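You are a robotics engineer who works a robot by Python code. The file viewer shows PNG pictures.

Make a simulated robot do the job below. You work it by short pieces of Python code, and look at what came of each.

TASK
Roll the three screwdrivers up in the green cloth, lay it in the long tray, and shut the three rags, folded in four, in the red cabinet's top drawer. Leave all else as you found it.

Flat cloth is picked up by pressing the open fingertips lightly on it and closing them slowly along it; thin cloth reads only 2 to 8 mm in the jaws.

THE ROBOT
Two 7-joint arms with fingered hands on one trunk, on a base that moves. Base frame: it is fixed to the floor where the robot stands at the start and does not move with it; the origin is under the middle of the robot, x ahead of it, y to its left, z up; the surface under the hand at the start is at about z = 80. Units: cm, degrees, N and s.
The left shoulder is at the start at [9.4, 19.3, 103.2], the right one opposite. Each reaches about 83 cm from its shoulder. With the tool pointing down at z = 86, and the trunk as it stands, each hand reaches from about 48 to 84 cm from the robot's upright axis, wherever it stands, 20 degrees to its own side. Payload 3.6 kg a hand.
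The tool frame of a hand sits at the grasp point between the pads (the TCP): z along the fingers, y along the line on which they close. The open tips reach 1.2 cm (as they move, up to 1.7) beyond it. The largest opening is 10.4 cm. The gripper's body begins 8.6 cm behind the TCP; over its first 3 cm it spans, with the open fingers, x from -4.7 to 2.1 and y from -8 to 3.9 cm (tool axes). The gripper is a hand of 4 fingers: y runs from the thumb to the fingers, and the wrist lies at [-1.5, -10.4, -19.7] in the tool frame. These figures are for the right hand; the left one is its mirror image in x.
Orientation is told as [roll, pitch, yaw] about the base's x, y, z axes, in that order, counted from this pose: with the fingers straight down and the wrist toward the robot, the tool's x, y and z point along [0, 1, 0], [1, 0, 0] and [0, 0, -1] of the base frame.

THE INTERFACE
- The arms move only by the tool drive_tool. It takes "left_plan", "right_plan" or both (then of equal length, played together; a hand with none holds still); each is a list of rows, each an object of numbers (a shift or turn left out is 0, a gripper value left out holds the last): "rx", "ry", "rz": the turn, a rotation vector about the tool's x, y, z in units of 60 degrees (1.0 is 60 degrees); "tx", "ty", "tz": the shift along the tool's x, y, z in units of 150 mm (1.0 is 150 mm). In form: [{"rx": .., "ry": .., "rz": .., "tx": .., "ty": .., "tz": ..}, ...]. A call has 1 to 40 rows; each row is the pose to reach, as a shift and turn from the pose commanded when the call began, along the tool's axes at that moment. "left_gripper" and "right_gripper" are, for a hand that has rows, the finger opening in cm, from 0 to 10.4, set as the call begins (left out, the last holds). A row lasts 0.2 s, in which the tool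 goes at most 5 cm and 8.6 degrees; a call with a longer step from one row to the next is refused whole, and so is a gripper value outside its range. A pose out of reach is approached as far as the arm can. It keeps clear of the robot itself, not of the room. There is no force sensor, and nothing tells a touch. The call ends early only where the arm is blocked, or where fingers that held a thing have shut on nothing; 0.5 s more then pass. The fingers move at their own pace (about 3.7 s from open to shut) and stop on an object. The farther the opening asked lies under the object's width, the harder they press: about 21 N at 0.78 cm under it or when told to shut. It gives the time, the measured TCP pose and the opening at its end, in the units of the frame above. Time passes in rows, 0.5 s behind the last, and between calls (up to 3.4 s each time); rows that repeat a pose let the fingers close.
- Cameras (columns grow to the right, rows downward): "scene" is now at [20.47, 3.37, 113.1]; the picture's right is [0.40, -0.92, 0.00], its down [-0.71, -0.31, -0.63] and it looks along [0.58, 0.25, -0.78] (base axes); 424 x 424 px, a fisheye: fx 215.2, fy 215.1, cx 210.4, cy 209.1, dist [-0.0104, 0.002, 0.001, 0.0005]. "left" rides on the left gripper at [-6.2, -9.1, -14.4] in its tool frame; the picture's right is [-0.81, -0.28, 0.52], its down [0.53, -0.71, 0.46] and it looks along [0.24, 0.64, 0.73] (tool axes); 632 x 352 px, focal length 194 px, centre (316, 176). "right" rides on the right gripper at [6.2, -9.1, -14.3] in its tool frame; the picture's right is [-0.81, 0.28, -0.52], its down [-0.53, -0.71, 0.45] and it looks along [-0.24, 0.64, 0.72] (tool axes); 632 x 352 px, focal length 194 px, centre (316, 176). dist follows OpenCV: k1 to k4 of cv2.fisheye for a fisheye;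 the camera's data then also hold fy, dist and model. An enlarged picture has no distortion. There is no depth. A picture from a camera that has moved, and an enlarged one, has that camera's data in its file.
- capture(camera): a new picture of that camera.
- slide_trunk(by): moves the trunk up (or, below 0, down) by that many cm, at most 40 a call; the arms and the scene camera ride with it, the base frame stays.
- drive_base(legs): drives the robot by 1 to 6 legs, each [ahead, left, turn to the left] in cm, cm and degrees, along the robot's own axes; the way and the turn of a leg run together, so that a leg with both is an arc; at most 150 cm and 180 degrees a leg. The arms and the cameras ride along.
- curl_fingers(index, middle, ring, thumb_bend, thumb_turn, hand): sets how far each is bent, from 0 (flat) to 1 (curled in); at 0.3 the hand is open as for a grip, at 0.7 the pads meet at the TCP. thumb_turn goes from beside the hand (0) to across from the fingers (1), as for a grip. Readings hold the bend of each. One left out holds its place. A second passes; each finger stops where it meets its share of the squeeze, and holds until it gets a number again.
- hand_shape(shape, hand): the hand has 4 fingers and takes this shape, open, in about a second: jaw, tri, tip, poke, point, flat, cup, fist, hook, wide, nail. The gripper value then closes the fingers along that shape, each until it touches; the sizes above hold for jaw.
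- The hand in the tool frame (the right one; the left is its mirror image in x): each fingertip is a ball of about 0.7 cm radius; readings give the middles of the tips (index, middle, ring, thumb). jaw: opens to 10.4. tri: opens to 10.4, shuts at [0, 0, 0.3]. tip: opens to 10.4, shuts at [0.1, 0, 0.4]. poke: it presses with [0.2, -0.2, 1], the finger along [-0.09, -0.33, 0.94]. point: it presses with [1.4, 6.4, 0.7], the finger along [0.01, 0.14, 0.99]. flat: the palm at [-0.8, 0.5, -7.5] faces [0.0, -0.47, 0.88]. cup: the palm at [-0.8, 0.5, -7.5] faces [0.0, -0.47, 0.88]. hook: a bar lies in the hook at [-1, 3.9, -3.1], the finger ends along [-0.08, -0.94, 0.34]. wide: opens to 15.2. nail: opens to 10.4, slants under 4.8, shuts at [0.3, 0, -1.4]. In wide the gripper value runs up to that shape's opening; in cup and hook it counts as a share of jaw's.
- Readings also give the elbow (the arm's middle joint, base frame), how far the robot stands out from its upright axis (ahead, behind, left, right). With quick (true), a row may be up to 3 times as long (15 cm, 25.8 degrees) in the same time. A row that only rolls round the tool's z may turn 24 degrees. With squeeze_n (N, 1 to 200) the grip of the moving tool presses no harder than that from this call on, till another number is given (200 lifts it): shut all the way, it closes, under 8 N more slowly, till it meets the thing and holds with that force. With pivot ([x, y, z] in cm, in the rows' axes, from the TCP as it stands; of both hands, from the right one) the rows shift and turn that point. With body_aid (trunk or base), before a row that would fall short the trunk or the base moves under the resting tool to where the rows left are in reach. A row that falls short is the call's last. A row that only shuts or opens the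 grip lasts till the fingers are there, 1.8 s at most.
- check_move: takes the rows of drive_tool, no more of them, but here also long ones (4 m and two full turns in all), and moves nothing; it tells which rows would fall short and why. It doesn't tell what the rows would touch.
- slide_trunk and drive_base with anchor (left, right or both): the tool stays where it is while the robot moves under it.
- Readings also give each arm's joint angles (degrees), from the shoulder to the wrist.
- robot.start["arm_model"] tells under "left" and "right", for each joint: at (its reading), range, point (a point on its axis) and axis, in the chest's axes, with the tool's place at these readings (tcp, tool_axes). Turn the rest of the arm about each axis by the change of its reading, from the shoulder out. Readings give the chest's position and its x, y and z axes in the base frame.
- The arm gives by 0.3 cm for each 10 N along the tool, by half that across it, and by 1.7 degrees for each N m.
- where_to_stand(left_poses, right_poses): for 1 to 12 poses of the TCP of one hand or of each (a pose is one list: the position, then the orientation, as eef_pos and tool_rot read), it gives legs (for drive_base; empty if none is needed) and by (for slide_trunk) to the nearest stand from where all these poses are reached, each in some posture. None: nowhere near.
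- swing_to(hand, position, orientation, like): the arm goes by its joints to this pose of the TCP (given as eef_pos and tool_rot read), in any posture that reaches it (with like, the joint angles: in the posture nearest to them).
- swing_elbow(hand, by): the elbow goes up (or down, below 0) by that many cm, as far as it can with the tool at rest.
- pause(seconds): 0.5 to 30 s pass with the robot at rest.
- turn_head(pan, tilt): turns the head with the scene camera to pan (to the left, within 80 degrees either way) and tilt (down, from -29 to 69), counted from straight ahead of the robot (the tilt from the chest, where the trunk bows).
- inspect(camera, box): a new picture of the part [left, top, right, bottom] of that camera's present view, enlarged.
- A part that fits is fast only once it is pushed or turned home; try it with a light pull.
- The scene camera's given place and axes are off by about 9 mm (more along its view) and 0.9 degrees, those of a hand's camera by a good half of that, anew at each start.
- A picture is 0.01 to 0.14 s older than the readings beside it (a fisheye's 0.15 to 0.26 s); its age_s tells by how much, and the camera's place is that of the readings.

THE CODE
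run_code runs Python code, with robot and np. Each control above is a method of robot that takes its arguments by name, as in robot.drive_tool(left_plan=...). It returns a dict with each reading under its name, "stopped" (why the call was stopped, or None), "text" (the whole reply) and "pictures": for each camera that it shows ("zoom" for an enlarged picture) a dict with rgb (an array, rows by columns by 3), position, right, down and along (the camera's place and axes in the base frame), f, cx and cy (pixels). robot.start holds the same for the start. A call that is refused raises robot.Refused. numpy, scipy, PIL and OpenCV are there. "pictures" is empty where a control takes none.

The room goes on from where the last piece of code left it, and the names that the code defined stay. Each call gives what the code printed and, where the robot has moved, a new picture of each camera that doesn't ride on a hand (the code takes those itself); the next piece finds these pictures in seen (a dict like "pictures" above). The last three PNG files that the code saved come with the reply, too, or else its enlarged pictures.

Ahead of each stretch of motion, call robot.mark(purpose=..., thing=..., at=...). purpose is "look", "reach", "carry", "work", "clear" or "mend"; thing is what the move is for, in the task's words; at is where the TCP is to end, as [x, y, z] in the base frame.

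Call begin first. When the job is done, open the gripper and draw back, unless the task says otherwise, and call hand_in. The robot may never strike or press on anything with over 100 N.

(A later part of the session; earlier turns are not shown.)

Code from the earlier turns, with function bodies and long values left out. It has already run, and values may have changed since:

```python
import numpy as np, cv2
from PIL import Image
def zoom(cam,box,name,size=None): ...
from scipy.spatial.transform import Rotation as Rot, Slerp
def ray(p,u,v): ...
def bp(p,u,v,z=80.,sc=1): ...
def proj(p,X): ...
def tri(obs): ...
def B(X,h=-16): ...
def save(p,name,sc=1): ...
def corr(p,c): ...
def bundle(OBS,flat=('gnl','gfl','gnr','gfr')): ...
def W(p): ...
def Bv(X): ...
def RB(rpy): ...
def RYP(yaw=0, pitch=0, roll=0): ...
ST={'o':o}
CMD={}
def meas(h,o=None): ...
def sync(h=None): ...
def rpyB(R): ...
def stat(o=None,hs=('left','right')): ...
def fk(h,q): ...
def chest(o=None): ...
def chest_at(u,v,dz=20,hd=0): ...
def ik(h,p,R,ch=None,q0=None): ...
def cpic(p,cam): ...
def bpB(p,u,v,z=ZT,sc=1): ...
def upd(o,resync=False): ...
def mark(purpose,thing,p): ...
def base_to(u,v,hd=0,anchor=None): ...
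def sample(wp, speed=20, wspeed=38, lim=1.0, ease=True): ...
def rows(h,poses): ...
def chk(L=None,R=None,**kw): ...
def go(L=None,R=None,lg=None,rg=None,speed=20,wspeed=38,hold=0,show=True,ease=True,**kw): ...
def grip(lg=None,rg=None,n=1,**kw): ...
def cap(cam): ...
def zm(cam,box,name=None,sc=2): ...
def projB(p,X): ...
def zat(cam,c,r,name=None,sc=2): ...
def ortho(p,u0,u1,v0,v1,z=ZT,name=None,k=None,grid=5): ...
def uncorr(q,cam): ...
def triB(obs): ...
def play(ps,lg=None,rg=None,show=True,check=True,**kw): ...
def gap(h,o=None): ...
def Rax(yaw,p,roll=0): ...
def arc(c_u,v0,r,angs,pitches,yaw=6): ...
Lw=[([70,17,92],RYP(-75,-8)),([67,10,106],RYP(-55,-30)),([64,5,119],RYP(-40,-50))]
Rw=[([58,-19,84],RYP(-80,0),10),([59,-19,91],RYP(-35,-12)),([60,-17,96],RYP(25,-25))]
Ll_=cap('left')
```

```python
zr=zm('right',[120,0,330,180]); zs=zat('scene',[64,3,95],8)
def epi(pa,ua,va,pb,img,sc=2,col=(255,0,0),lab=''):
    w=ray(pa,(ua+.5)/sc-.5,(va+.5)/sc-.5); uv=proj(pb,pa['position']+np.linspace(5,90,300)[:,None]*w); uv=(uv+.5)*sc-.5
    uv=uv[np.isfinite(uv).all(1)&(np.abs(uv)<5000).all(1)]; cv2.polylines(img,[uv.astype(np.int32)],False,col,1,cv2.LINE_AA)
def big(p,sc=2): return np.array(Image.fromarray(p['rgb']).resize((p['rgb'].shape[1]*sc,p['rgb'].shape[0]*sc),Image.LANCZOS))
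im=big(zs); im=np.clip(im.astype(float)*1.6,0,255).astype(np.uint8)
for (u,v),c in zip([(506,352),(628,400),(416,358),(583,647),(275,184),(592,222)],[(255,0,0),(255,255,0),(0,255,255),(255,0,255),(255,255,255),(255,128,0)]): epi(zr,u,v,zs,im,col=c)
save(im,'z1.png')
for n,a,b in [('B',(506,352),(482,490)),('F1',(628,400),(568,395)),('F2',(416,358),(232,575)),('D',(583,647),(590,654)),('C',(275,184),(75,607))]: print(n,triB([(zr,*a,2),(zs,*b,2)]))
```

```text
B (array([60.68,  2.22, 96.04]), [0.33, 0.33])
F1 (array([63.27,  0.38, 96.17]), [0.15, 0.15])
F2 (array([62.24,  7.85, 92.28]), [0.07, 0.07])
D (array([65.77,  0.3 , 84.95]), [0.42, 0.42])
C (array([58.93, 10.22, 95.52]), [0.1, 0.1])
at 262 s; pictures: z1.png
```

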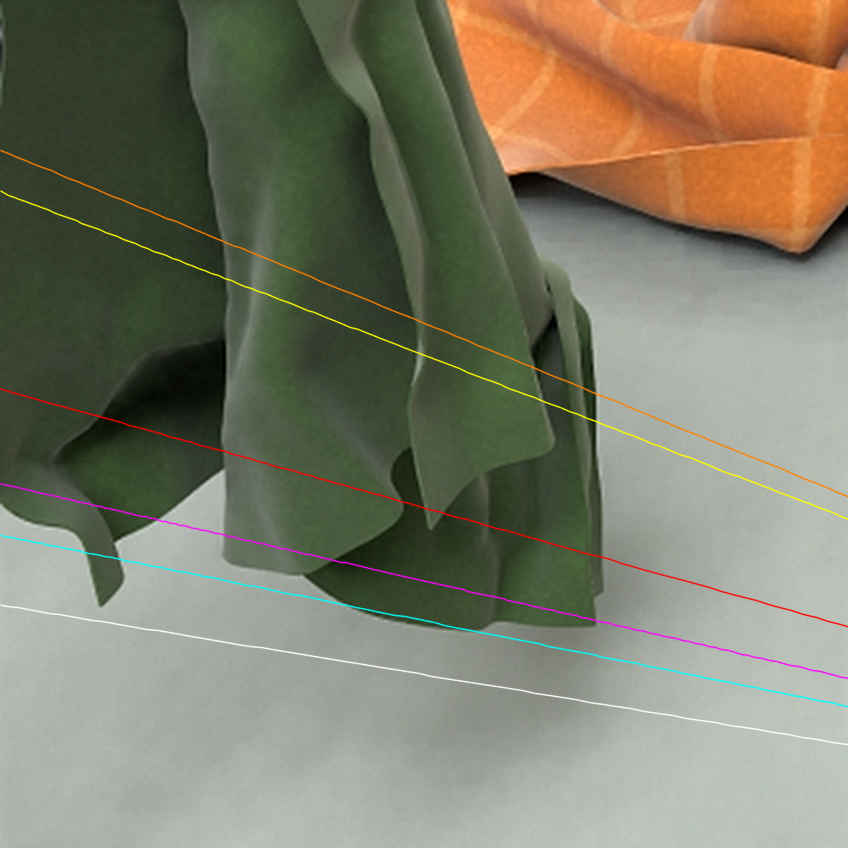

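```python
def Rside(head,dip=20,h='right'):
    # fingers point along heading 'head', dipped down; closing line horizontal; index side up
    a,b=np.radians(head),np.radians(dip); z=np.array([np.cos(a)*np.cos(b),np.sin(a)*np.cos(b),-np.sin(b)])
    y=np.array([np.sin(a),-np.cos(a),0])*(1 if h=='right' else -1); return np.stack([np.cross(y,z),y,z],1)
mark('mend','green cloth',[63,2,90])
Lw=[([64,5.5,118],RYP(-15,-38)),([64,6,116.5],RYP(8,-28)),([64,6,112.5],RYP(8,-28),4)]
Rm=Slerp([0,1],Rot.from_matrix([CMD['right'][1],Rside(38,25)]))([.45,.9]).as_matrix()
Rw=[([58,-13,96],Rm[0]),([56,-8,94.5],Rm[1]),([55.5,-6,93.5],Rside(38,25))]
go(L=Lw,R=Rw,rg=2.6,speed=10,wspeed=28); print(gap('left'))
zr=cap('right'); save(zr,'r.png',2); zs=zat('scene',[64,4,91],9); save(np.clip(big(zs)*1.6,0,255).astype(np.uint8),'z1.png')
```

```text
left uvz [ 64.02   5.99 112.48] rpy [ -0.1 -28.1   8. ] open 0.7 q [60.2, 0.8, -34.8, 129.3, -21.4, -109.4, 29.3] elb [ 40.  19. 100.] err [ 0.02 -0.01 -0.02]
right uvz [55.46 -6.   93.43] rpy [ 64.9   0.  -52.1] open 2.61 q [1.5, 11.4, -28.2, 133.1, -40.4, -50.6, 114.6] elb [ 10. -23.  93.] err [-0.04  0.   -0.07]
base [13.32  0.85] -0.1 t 266.9 stopped None
[1.14 0.27]
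at 268 s; pictures: scene, r.png, z1.png
```

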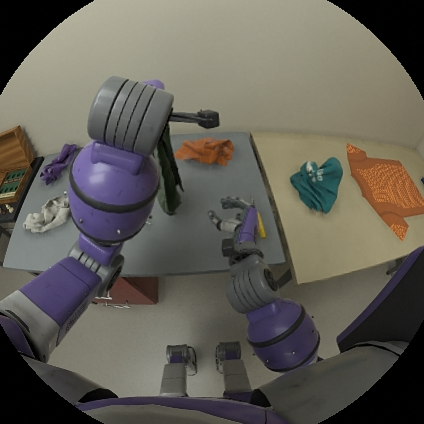

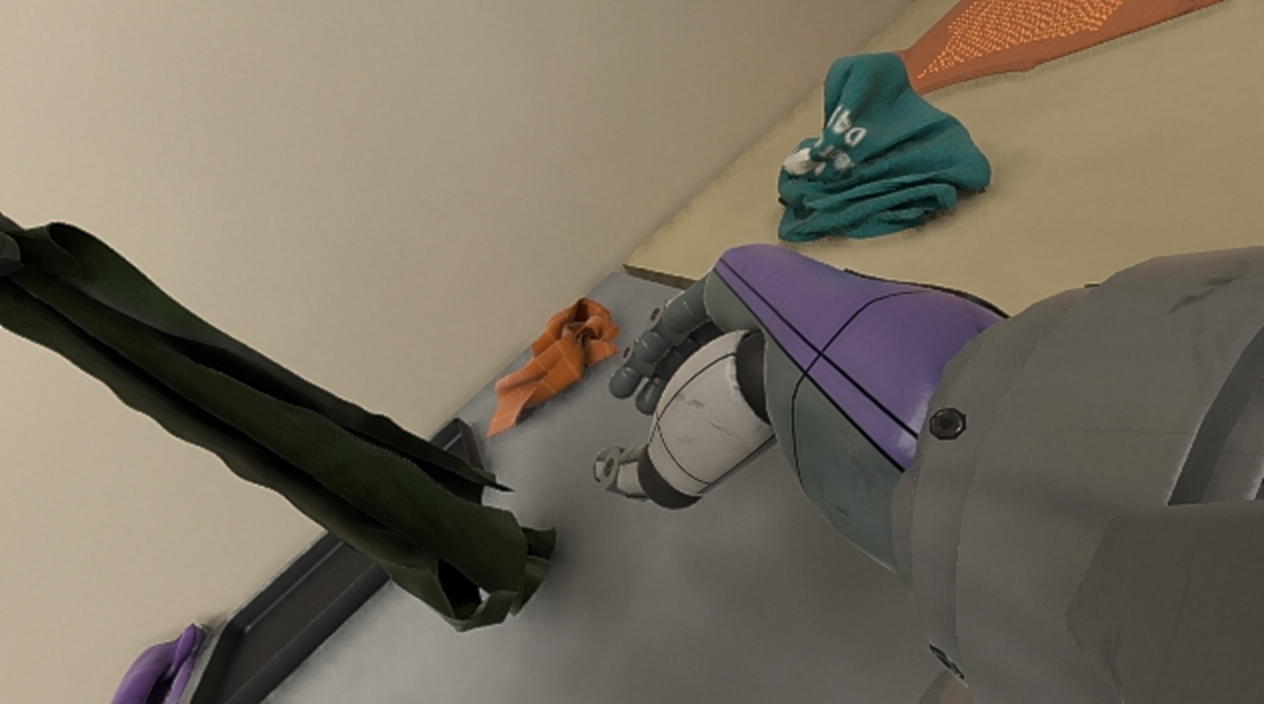

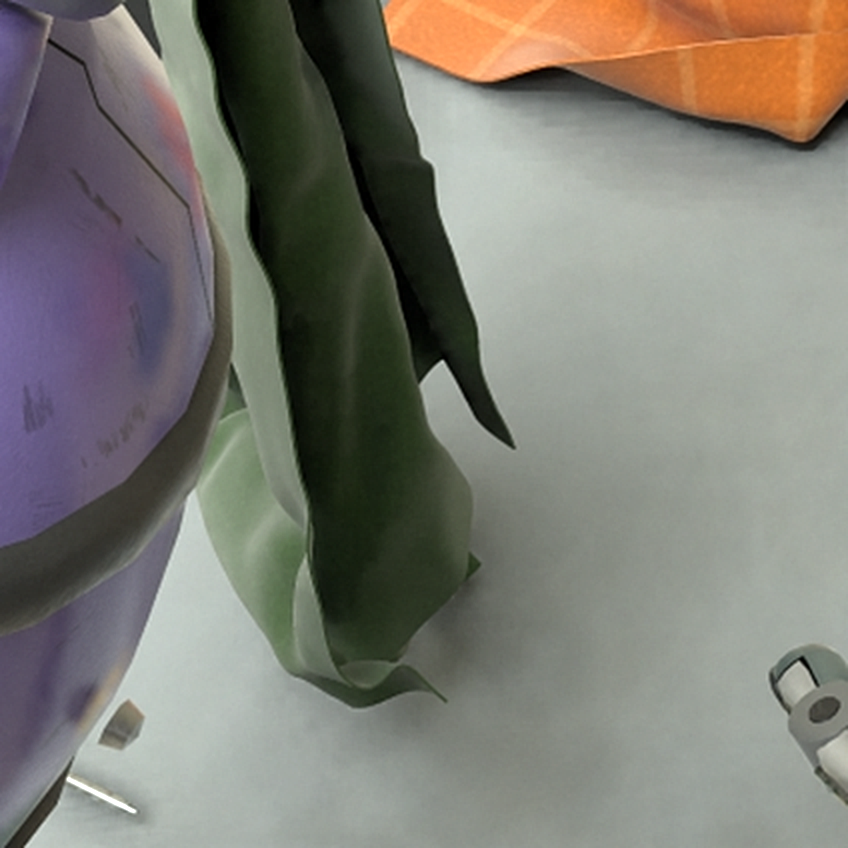

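```python
import inspect as _i
stat()
ps=cap('scene'); pr=cap('right'); pl=cap('left')
save(ps,'s.png',2); save(pr,'r.png',2); save(pl,'l.png',2)
```

```text
left uvz [ 64.02   5.99 112.48] rpy [ -0.1 -28.1   8. ] open 0.7 q [60.2, 0.8, -34.8, 129.3, -21.4, -109.4, 29.3] elb [ 40.  19. 100.] err [ 0.02 -0.01 -0.02]
right uvz [55.46 -6.   93.43] rpy [ 64.9   0.  -52.1] open 2.61 q [1.5, 11.4, -28.2, 133.1, -40.4, -50.6, 114.6] elb [ 10. -23.  93.] err [-0.04  0.   -0.07]
base [13.32  0.85] -0.1 t 266.9 stopped None
at 272 s; pictures: s.png, r.png, l.png
```

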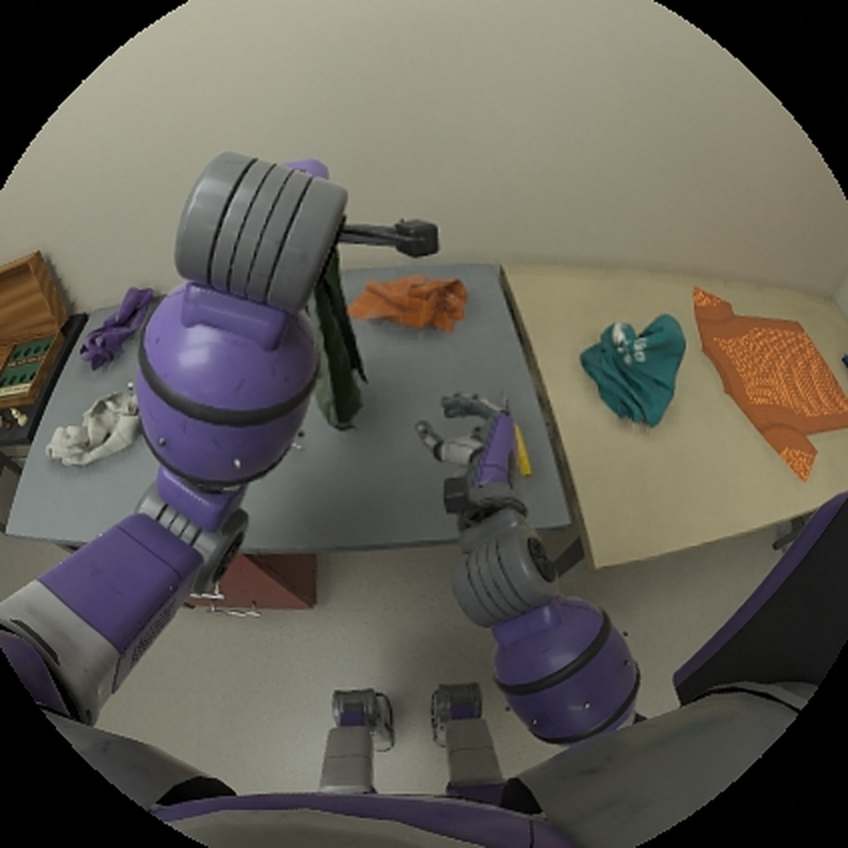

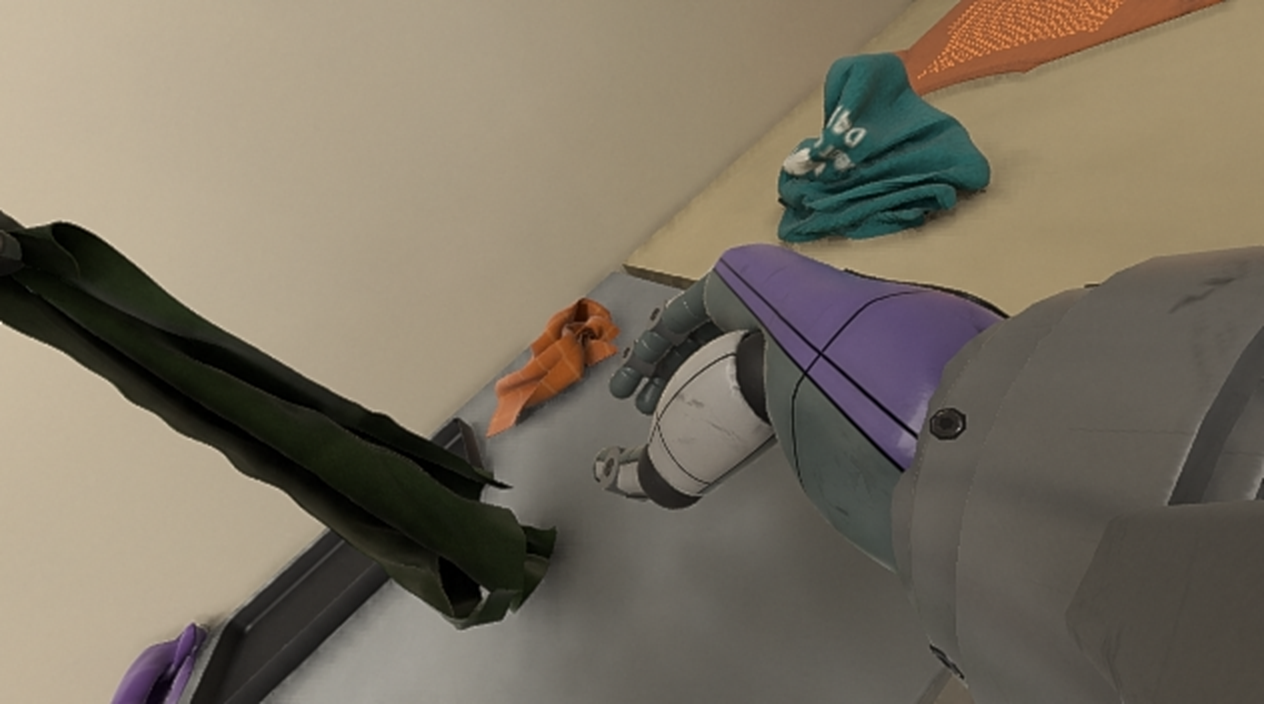

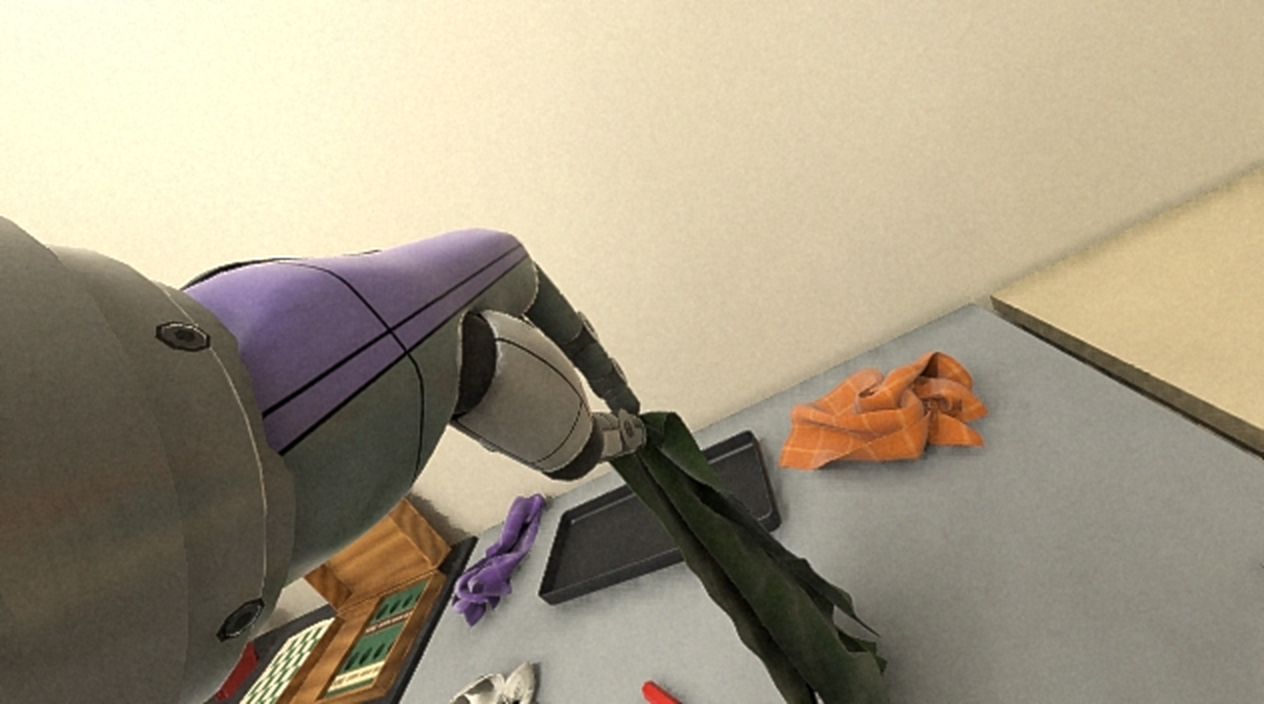

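```python
zs=zm('scene',[145,155,205,215],'zs.png'); zr=zm('right',[180,180,300,300],'zr.png'); zl=zm('left',[370,262,460,352],'zl.png')
print(triB([(ps,368,383,2),(pr,513,487,2),(pl,879,635,2)]))
```

```text
(array([65.07,  2.71, 88.68]), [0.2, 0.05, 0.21])
at 276 s; pictures: zs.png, zr.png, zl.png
```

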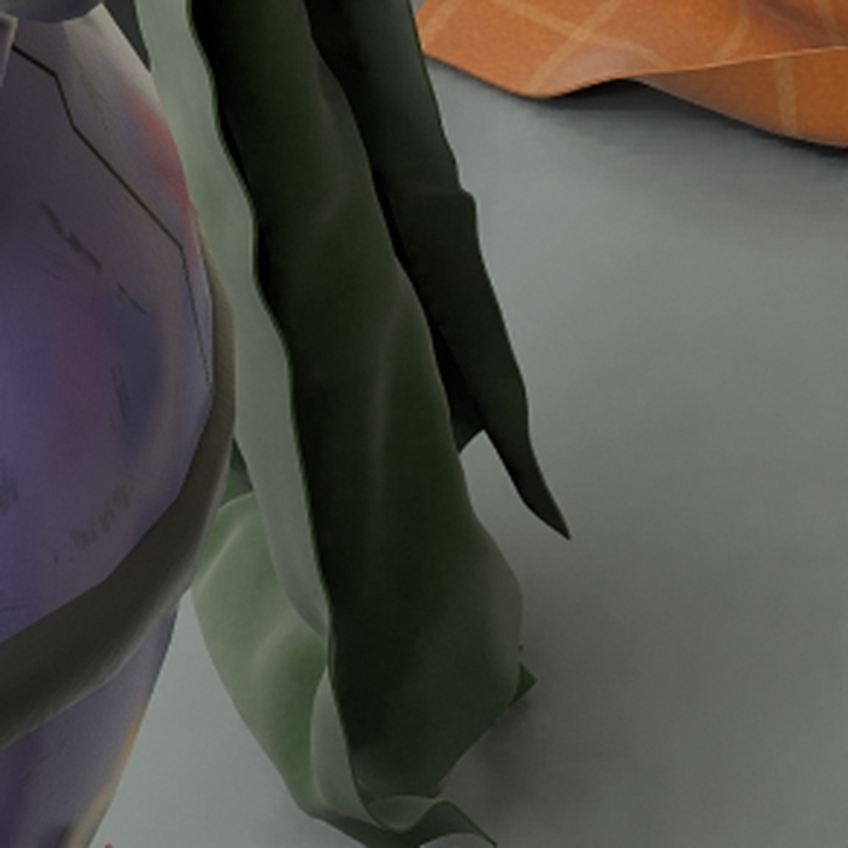

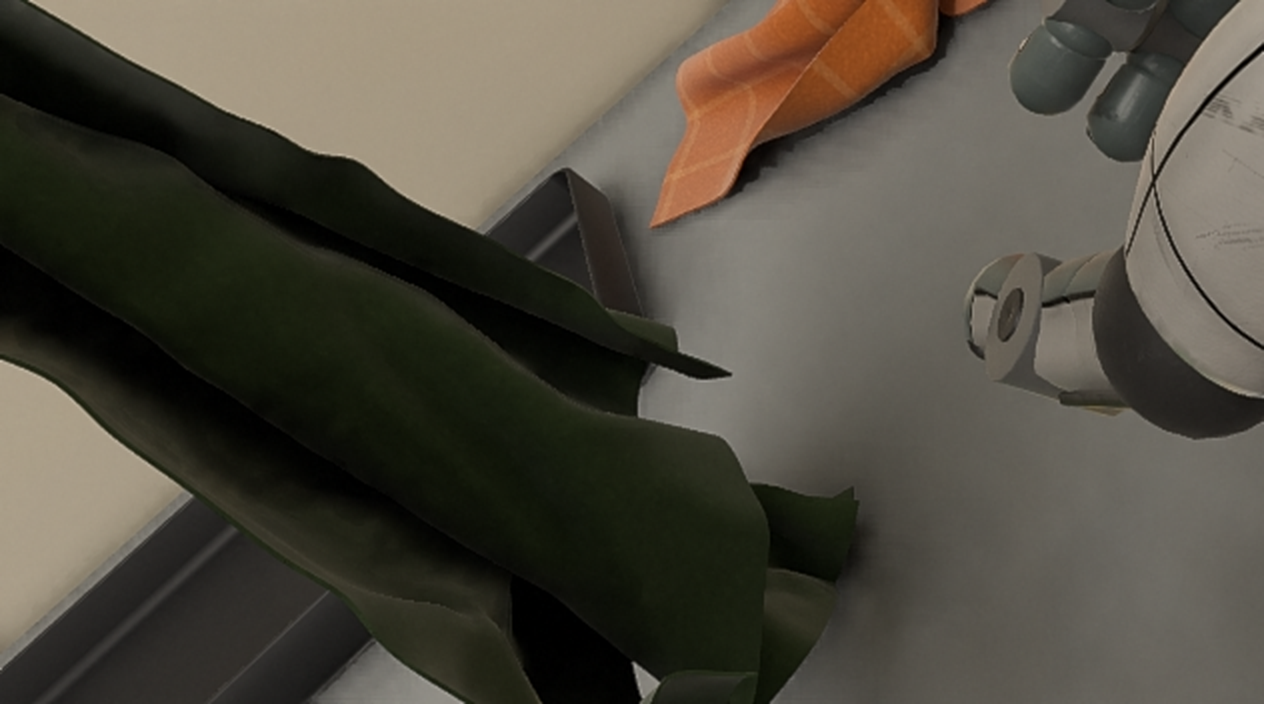

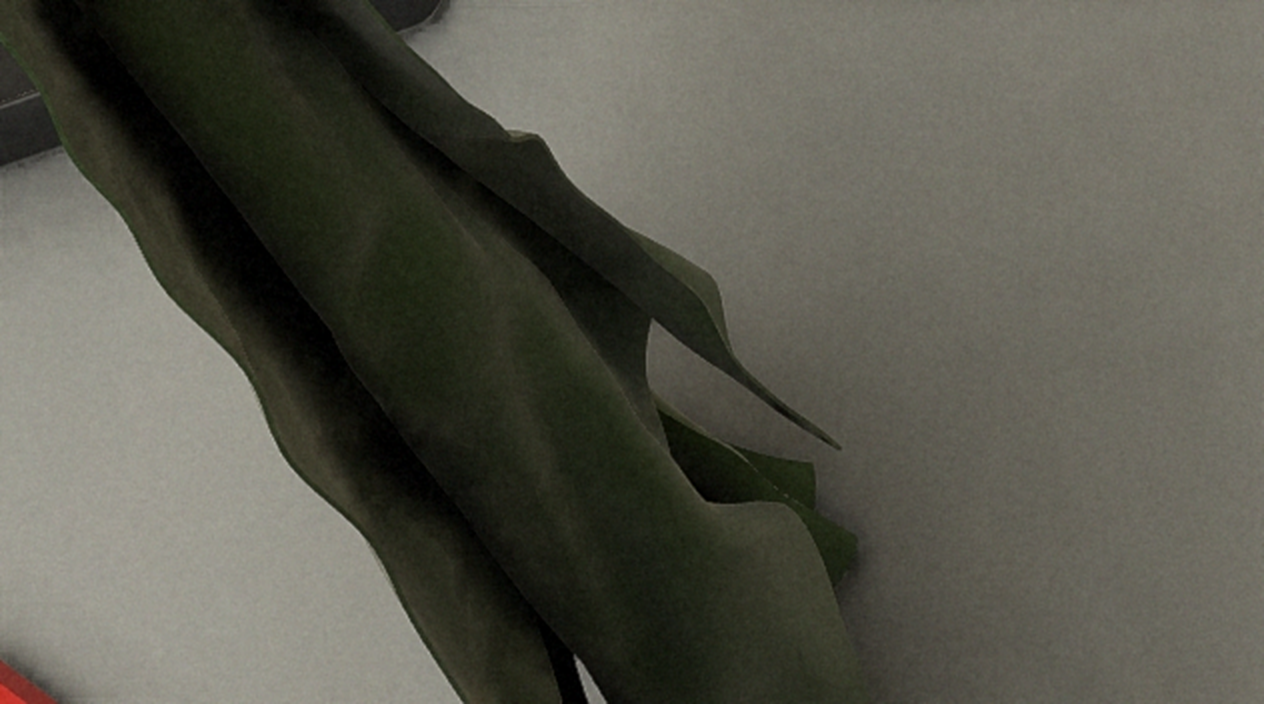

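```python
print(triB([(zs,570,540,2),(zr,732,374,2),(zl,841,449,2)]))
print(triB([(zs,470,195,2),(zr,345,157,2),(zl,535,135,2)]))
print(triB([(zs,527,395,2),(zr,675,328,2),(zl,713,278,2)]))
print(triB([(zs,520,595,2),(zr,722,440,2),(zl,790,507,2)]))
for p in (zs,zr,zl): print(np.round(Bv(p['position']),1))
print(np.round(Rside(38,25),2)); 
Rb=lambda R: np.array([Bv(R[:,i]) for i in range(3)]).T
print(np.round(Rb(Rside(38,25)),2)); print(np.round(Rb(Rside(20,25)),2))
import PIL.Image as I
for nm,p in (('zs',zs),('zr',zr),('zl',zl)):
    a=np.clip((p['rgb']/255.)**0.5*255,0,255).astype('uint8')
    I.fromarray(a).resize((a.shape[1]*2,a.shape[0]*2),I.BICUBIC).save(nm+'g.png')
```

```text
(array([64.69,  2.55, 88.76]), [0.17, 0.06, 0.23])
(array([64.65,  3.45, 98.6 ]), [0.16, 0.08, 0.24])
(array([67.73,  3.41, 89.18]), [0.5, 0.23, 0.33])
(array([64.38,  3.77, 87.7 ]), [0.19, 0.13, 0.22])
[ 27.   -1.1 135. ]
[ 41.1  -5.2 105.2]
[ 50.2  -2.3 120.5]
[[ 0.33  0.62  0.71]
 [ 0.26 -0.79  0.56]
 [ 0.91  0.   -0.42]]
[[ 0.25  0.81  0.53]
 [ 0.34 -0.59  0.73]
 [ 0.91  0.   -0.42]]
[[ 0.34  0.59  0.73]
 [ 0.25 -0.81  0.53]
 [ 0.91  0.   -0.42]]
at 276 s; pictures: zsg.png, zrg.png, zlg.png
```

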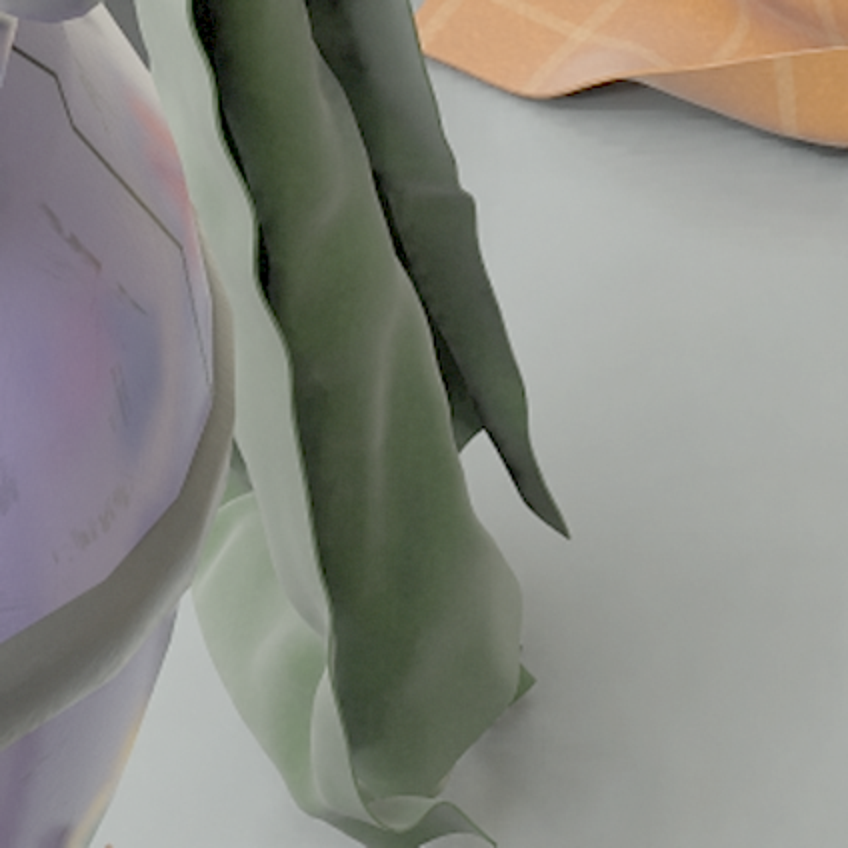

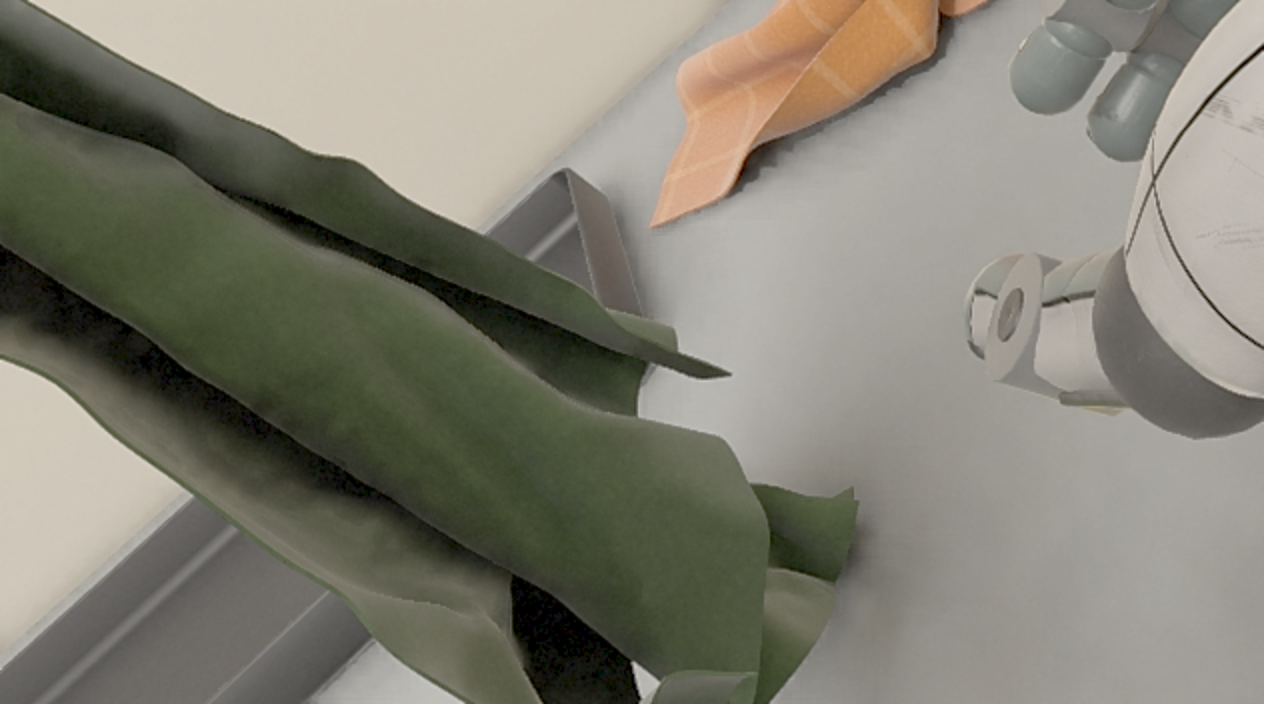

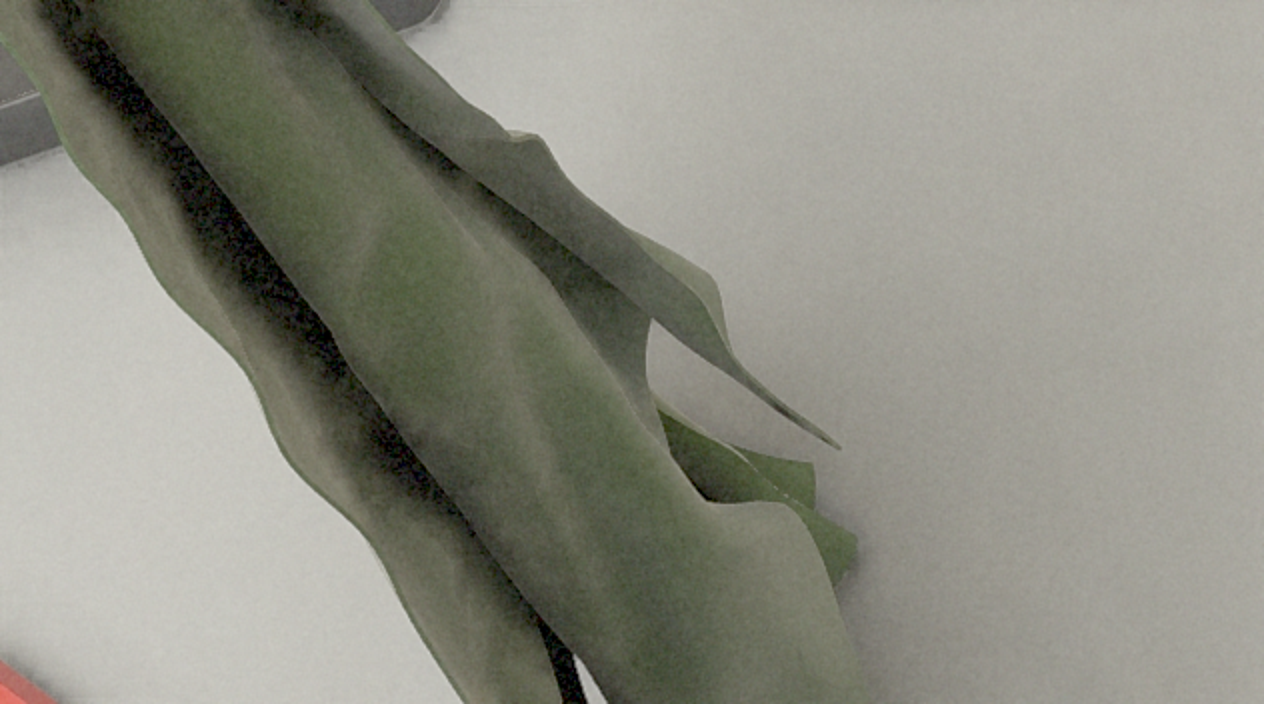

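```python
Rs=Rside(35,25)
print(chk(R=[((62.6,1.0,90.4),Rs),((66.5,2.2,90.3),Rs)]))
mark('reach','green cloth',(66.5,2.2,90.3))
go(R=[((62.9,1.1,90.4),Rs)],speed=12)
ps=cap('scene'); pr=cap('right'); pl=cap('left')
def gam(p,nm,g=0.55,sc=2):
    a=np.clip((p['rgb']/255.)**g*255,0,255).astype('uint8')
    I.fromarray(a).resize((a.shape[1]*sc,a.shape[0]*sc),I.BICUBIC).save(nm)
zs=zm('scene',[155,160,215,220]); zr=zm('right',[250,170,370,290]); zl=zm('left',[385,262,475,352])
gam(zs,'zs.png'); gam(zr,'zr.png'); gam(zl,'zl.png')
```

```text
5 rows: every row is in reach
right fingertips at the last pose, as now bent (base frame): [[65.7, -17.8, 90.8], [65.1, -18.1, 89.4], [58.5, -17.5, 90.3], [64.0, -14.1, 90.2]]
every row is in reach
right fingertips at the last pose, as now bent (base frame): [[65.7, -17.8, 90.8], [65.1, -18.1, 89.4], [58.5, -17.5, 90.3], [64.0, -14.1, 90.2]]
right uvz [62.81  1.14 90.42] rpy [ 65.   -0.1 -55.1] open 2.61 q [24.1, 9.1, -44.2, 110.9, -48.3, -62.0, 132.8] elb [ 22. -21.  92.] err [-0.09  0.04  0.02]
base [13.32  0.86] -0.1 t 281.7 stopped None
at 283 s; pictures: scene, zs.png, zr.png, zl.png
```

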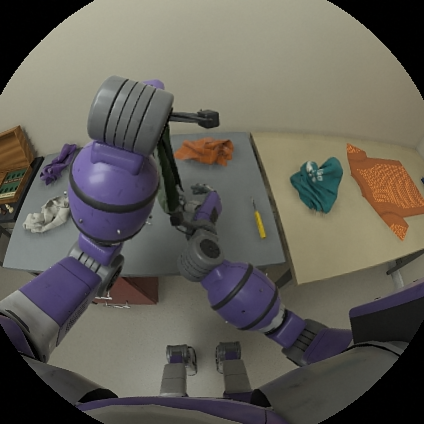

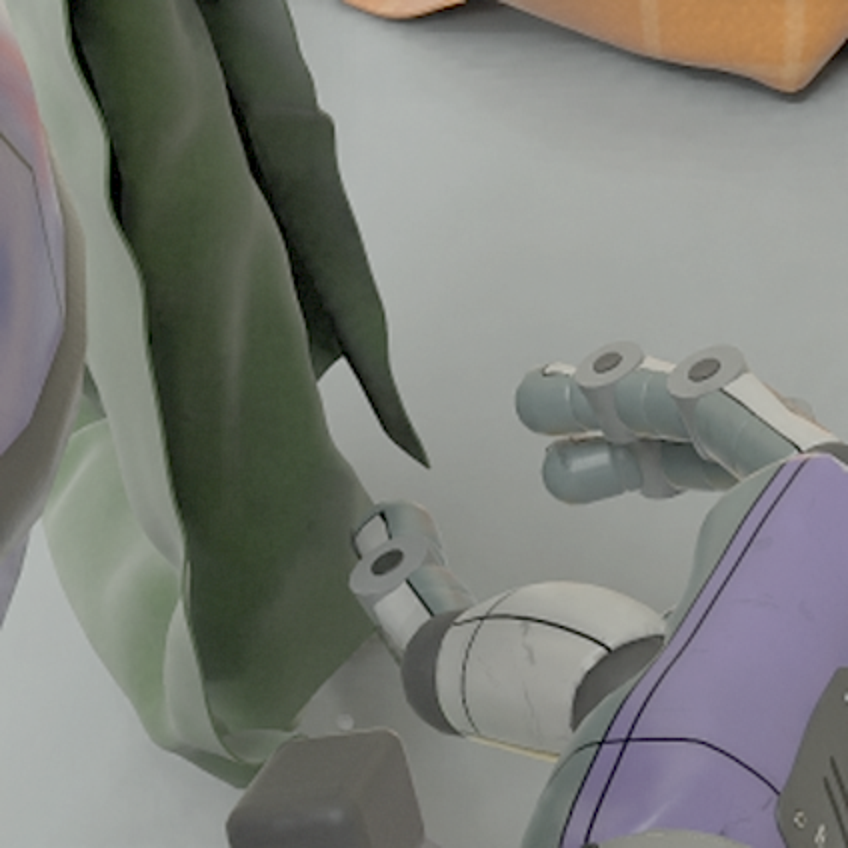

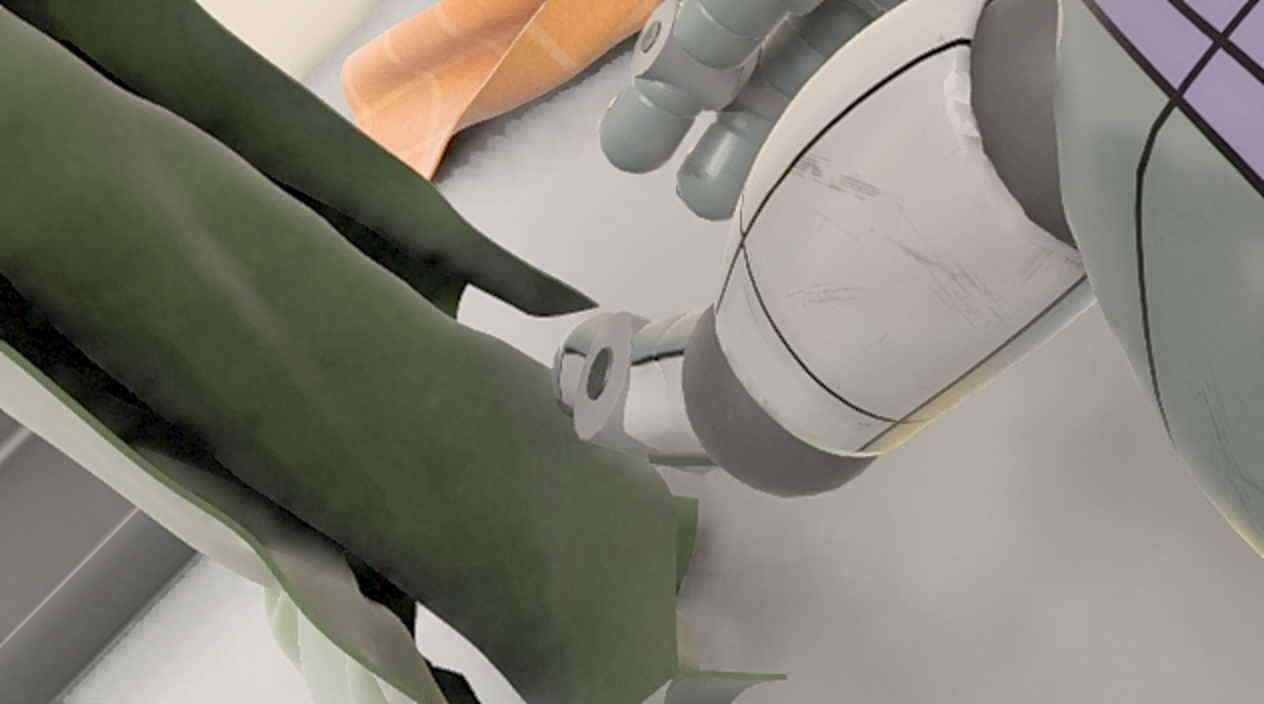

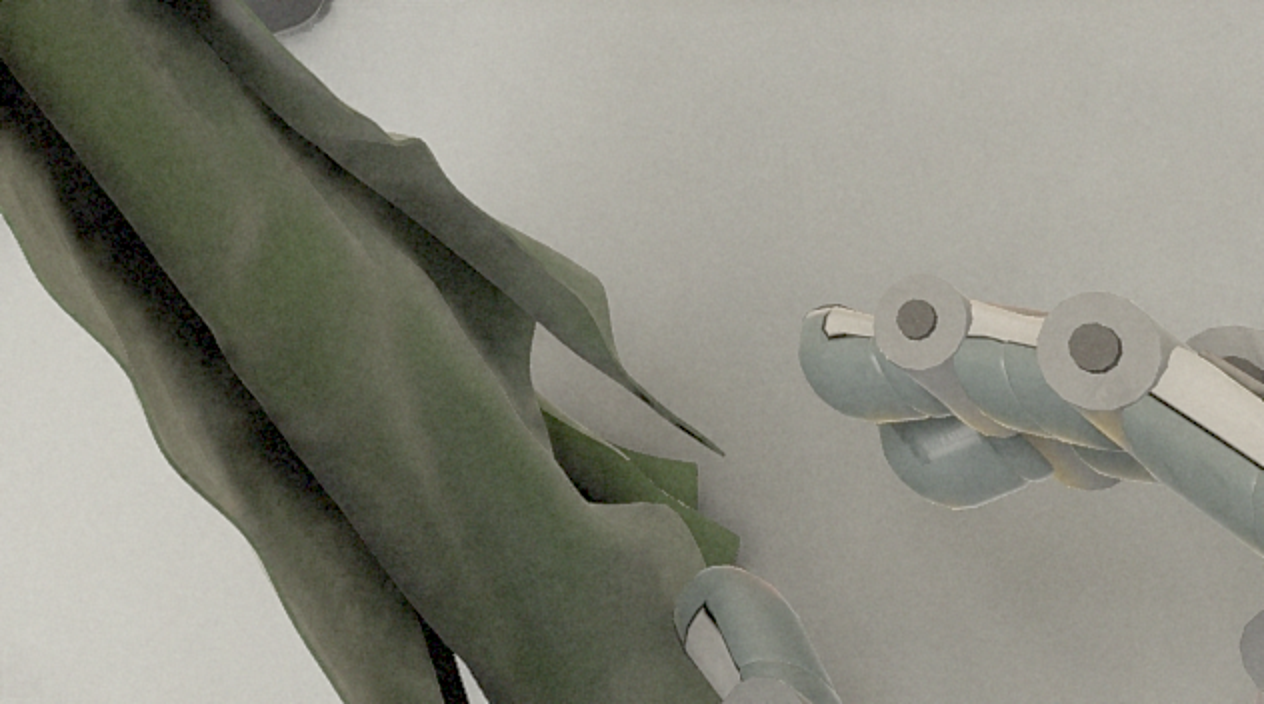

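```python
go(R=[((65.2,2.35,90.2),Rs),((66.7,2.7,90.2),Rs)],speed=7,show=False)
zs=zm('scene',[155,160,215,220]); zr=zm('right',[250,170,370,290]); zl=zm('left',[385,262,475,352])
gam(zs,'zs.png'); gam(zr,'zr.png'); gam(zl,'zl.png')
```

```text
at 288 s; pictures: scene, zs.png, zr.png, zl.png
```

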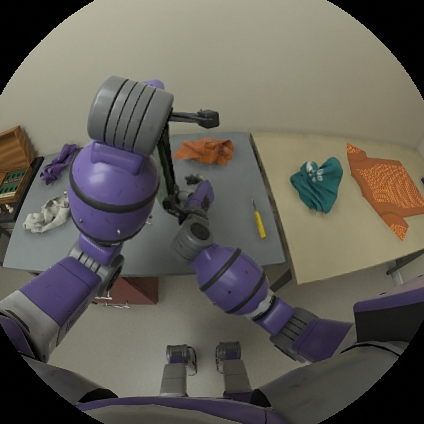

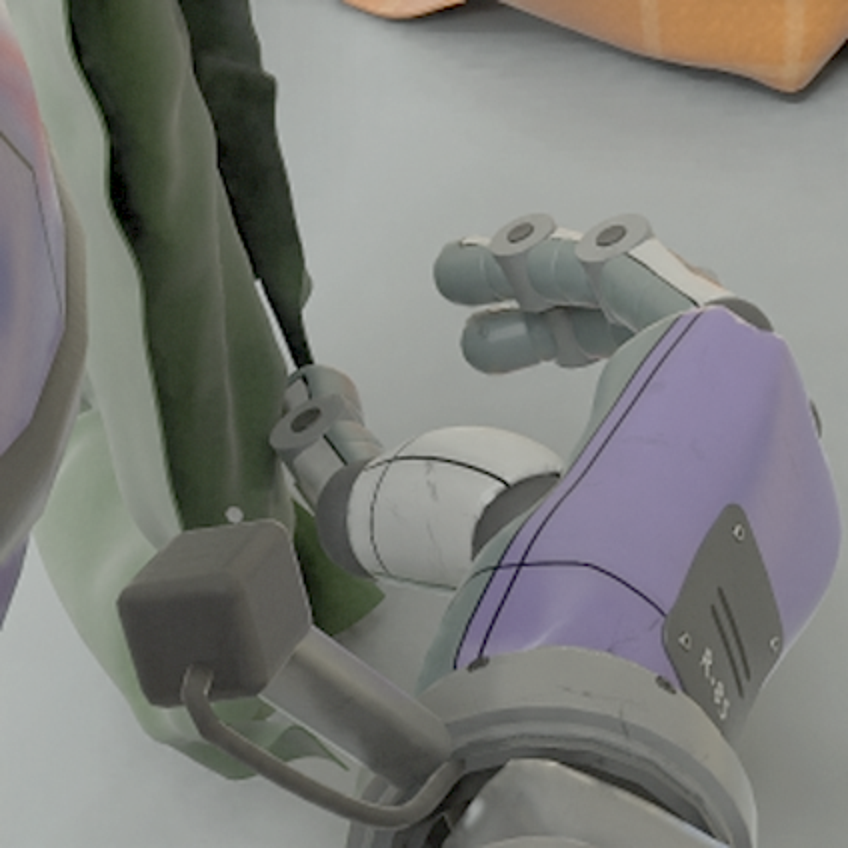

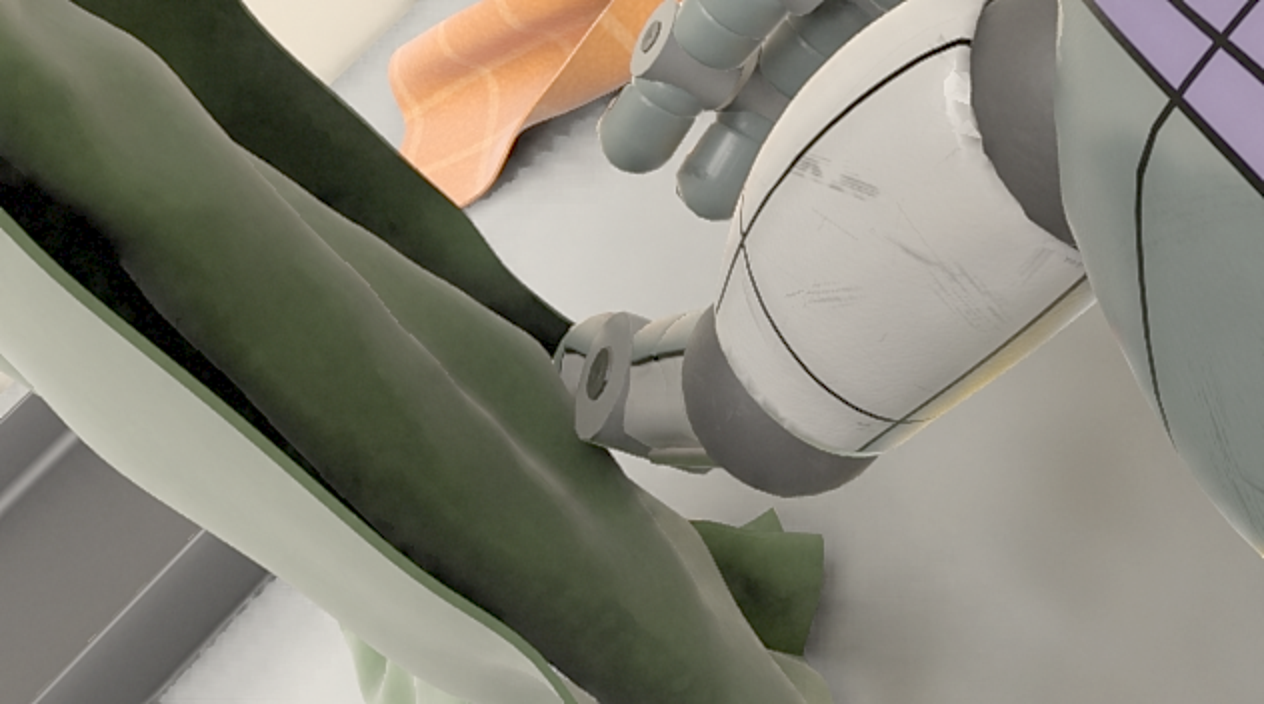

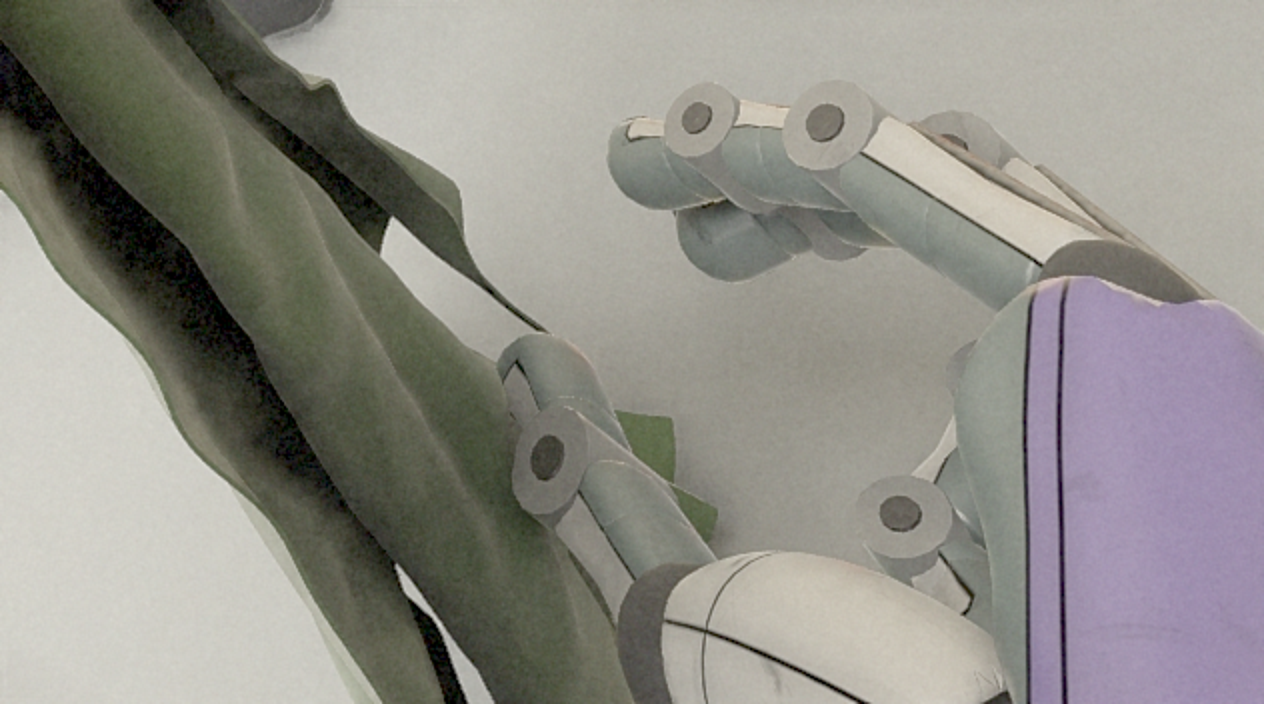

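```python
print(triB([(zs,272,77,2),(zl,322,82,2)]))
print(triB([(zs,308,290,2),(zl,458,190,2)]))
print(triB([(zs,305,275,2),(zl,465,240,2),(zr,468,210,2)]))
zs=zm('scene',[155,160,215,220]); zr=zm('right',[250,170,370,290]); zl=zm('left',[385,262,475,352])
o=ST['o']; print([k for k in o.keys()])
gam(zs,'zs.png'); gam(zr,'zr.png'); gam(zl,'zl.png')
```

```text
(array([66.27,  4.6 , 98.06]), [0.06, 0.06])
(array([69.96,  5.25, 88.52]), [0.01, 0.01])
(array([66.27,  4.51, 93.1 ]), [0.21, 0.2, 0.1])
['stopped', 'text', 'clock', 'left_eef_pos', 'left_tool_rot', 'left_opening', 'left_shape', 'left_bend', 'left_fingertips', 'left_joint angles', 'left_elbow', 'right_eef_pos', 'right_tool_rot', 'right_opening', 'right_shape', 'right_bend', 'right_fingertips', 'right_joint angles', 'right_elbow', "right joints allow a turn about the tool's z of", 'trunk travel left (down, up)', 'robot x, y, heading', 'stands out', 'chest position', 'chest axes', 'head pan, tilt', 'pictures']
at 292 s; pictures: zs.png, zr.png, zl.png
```

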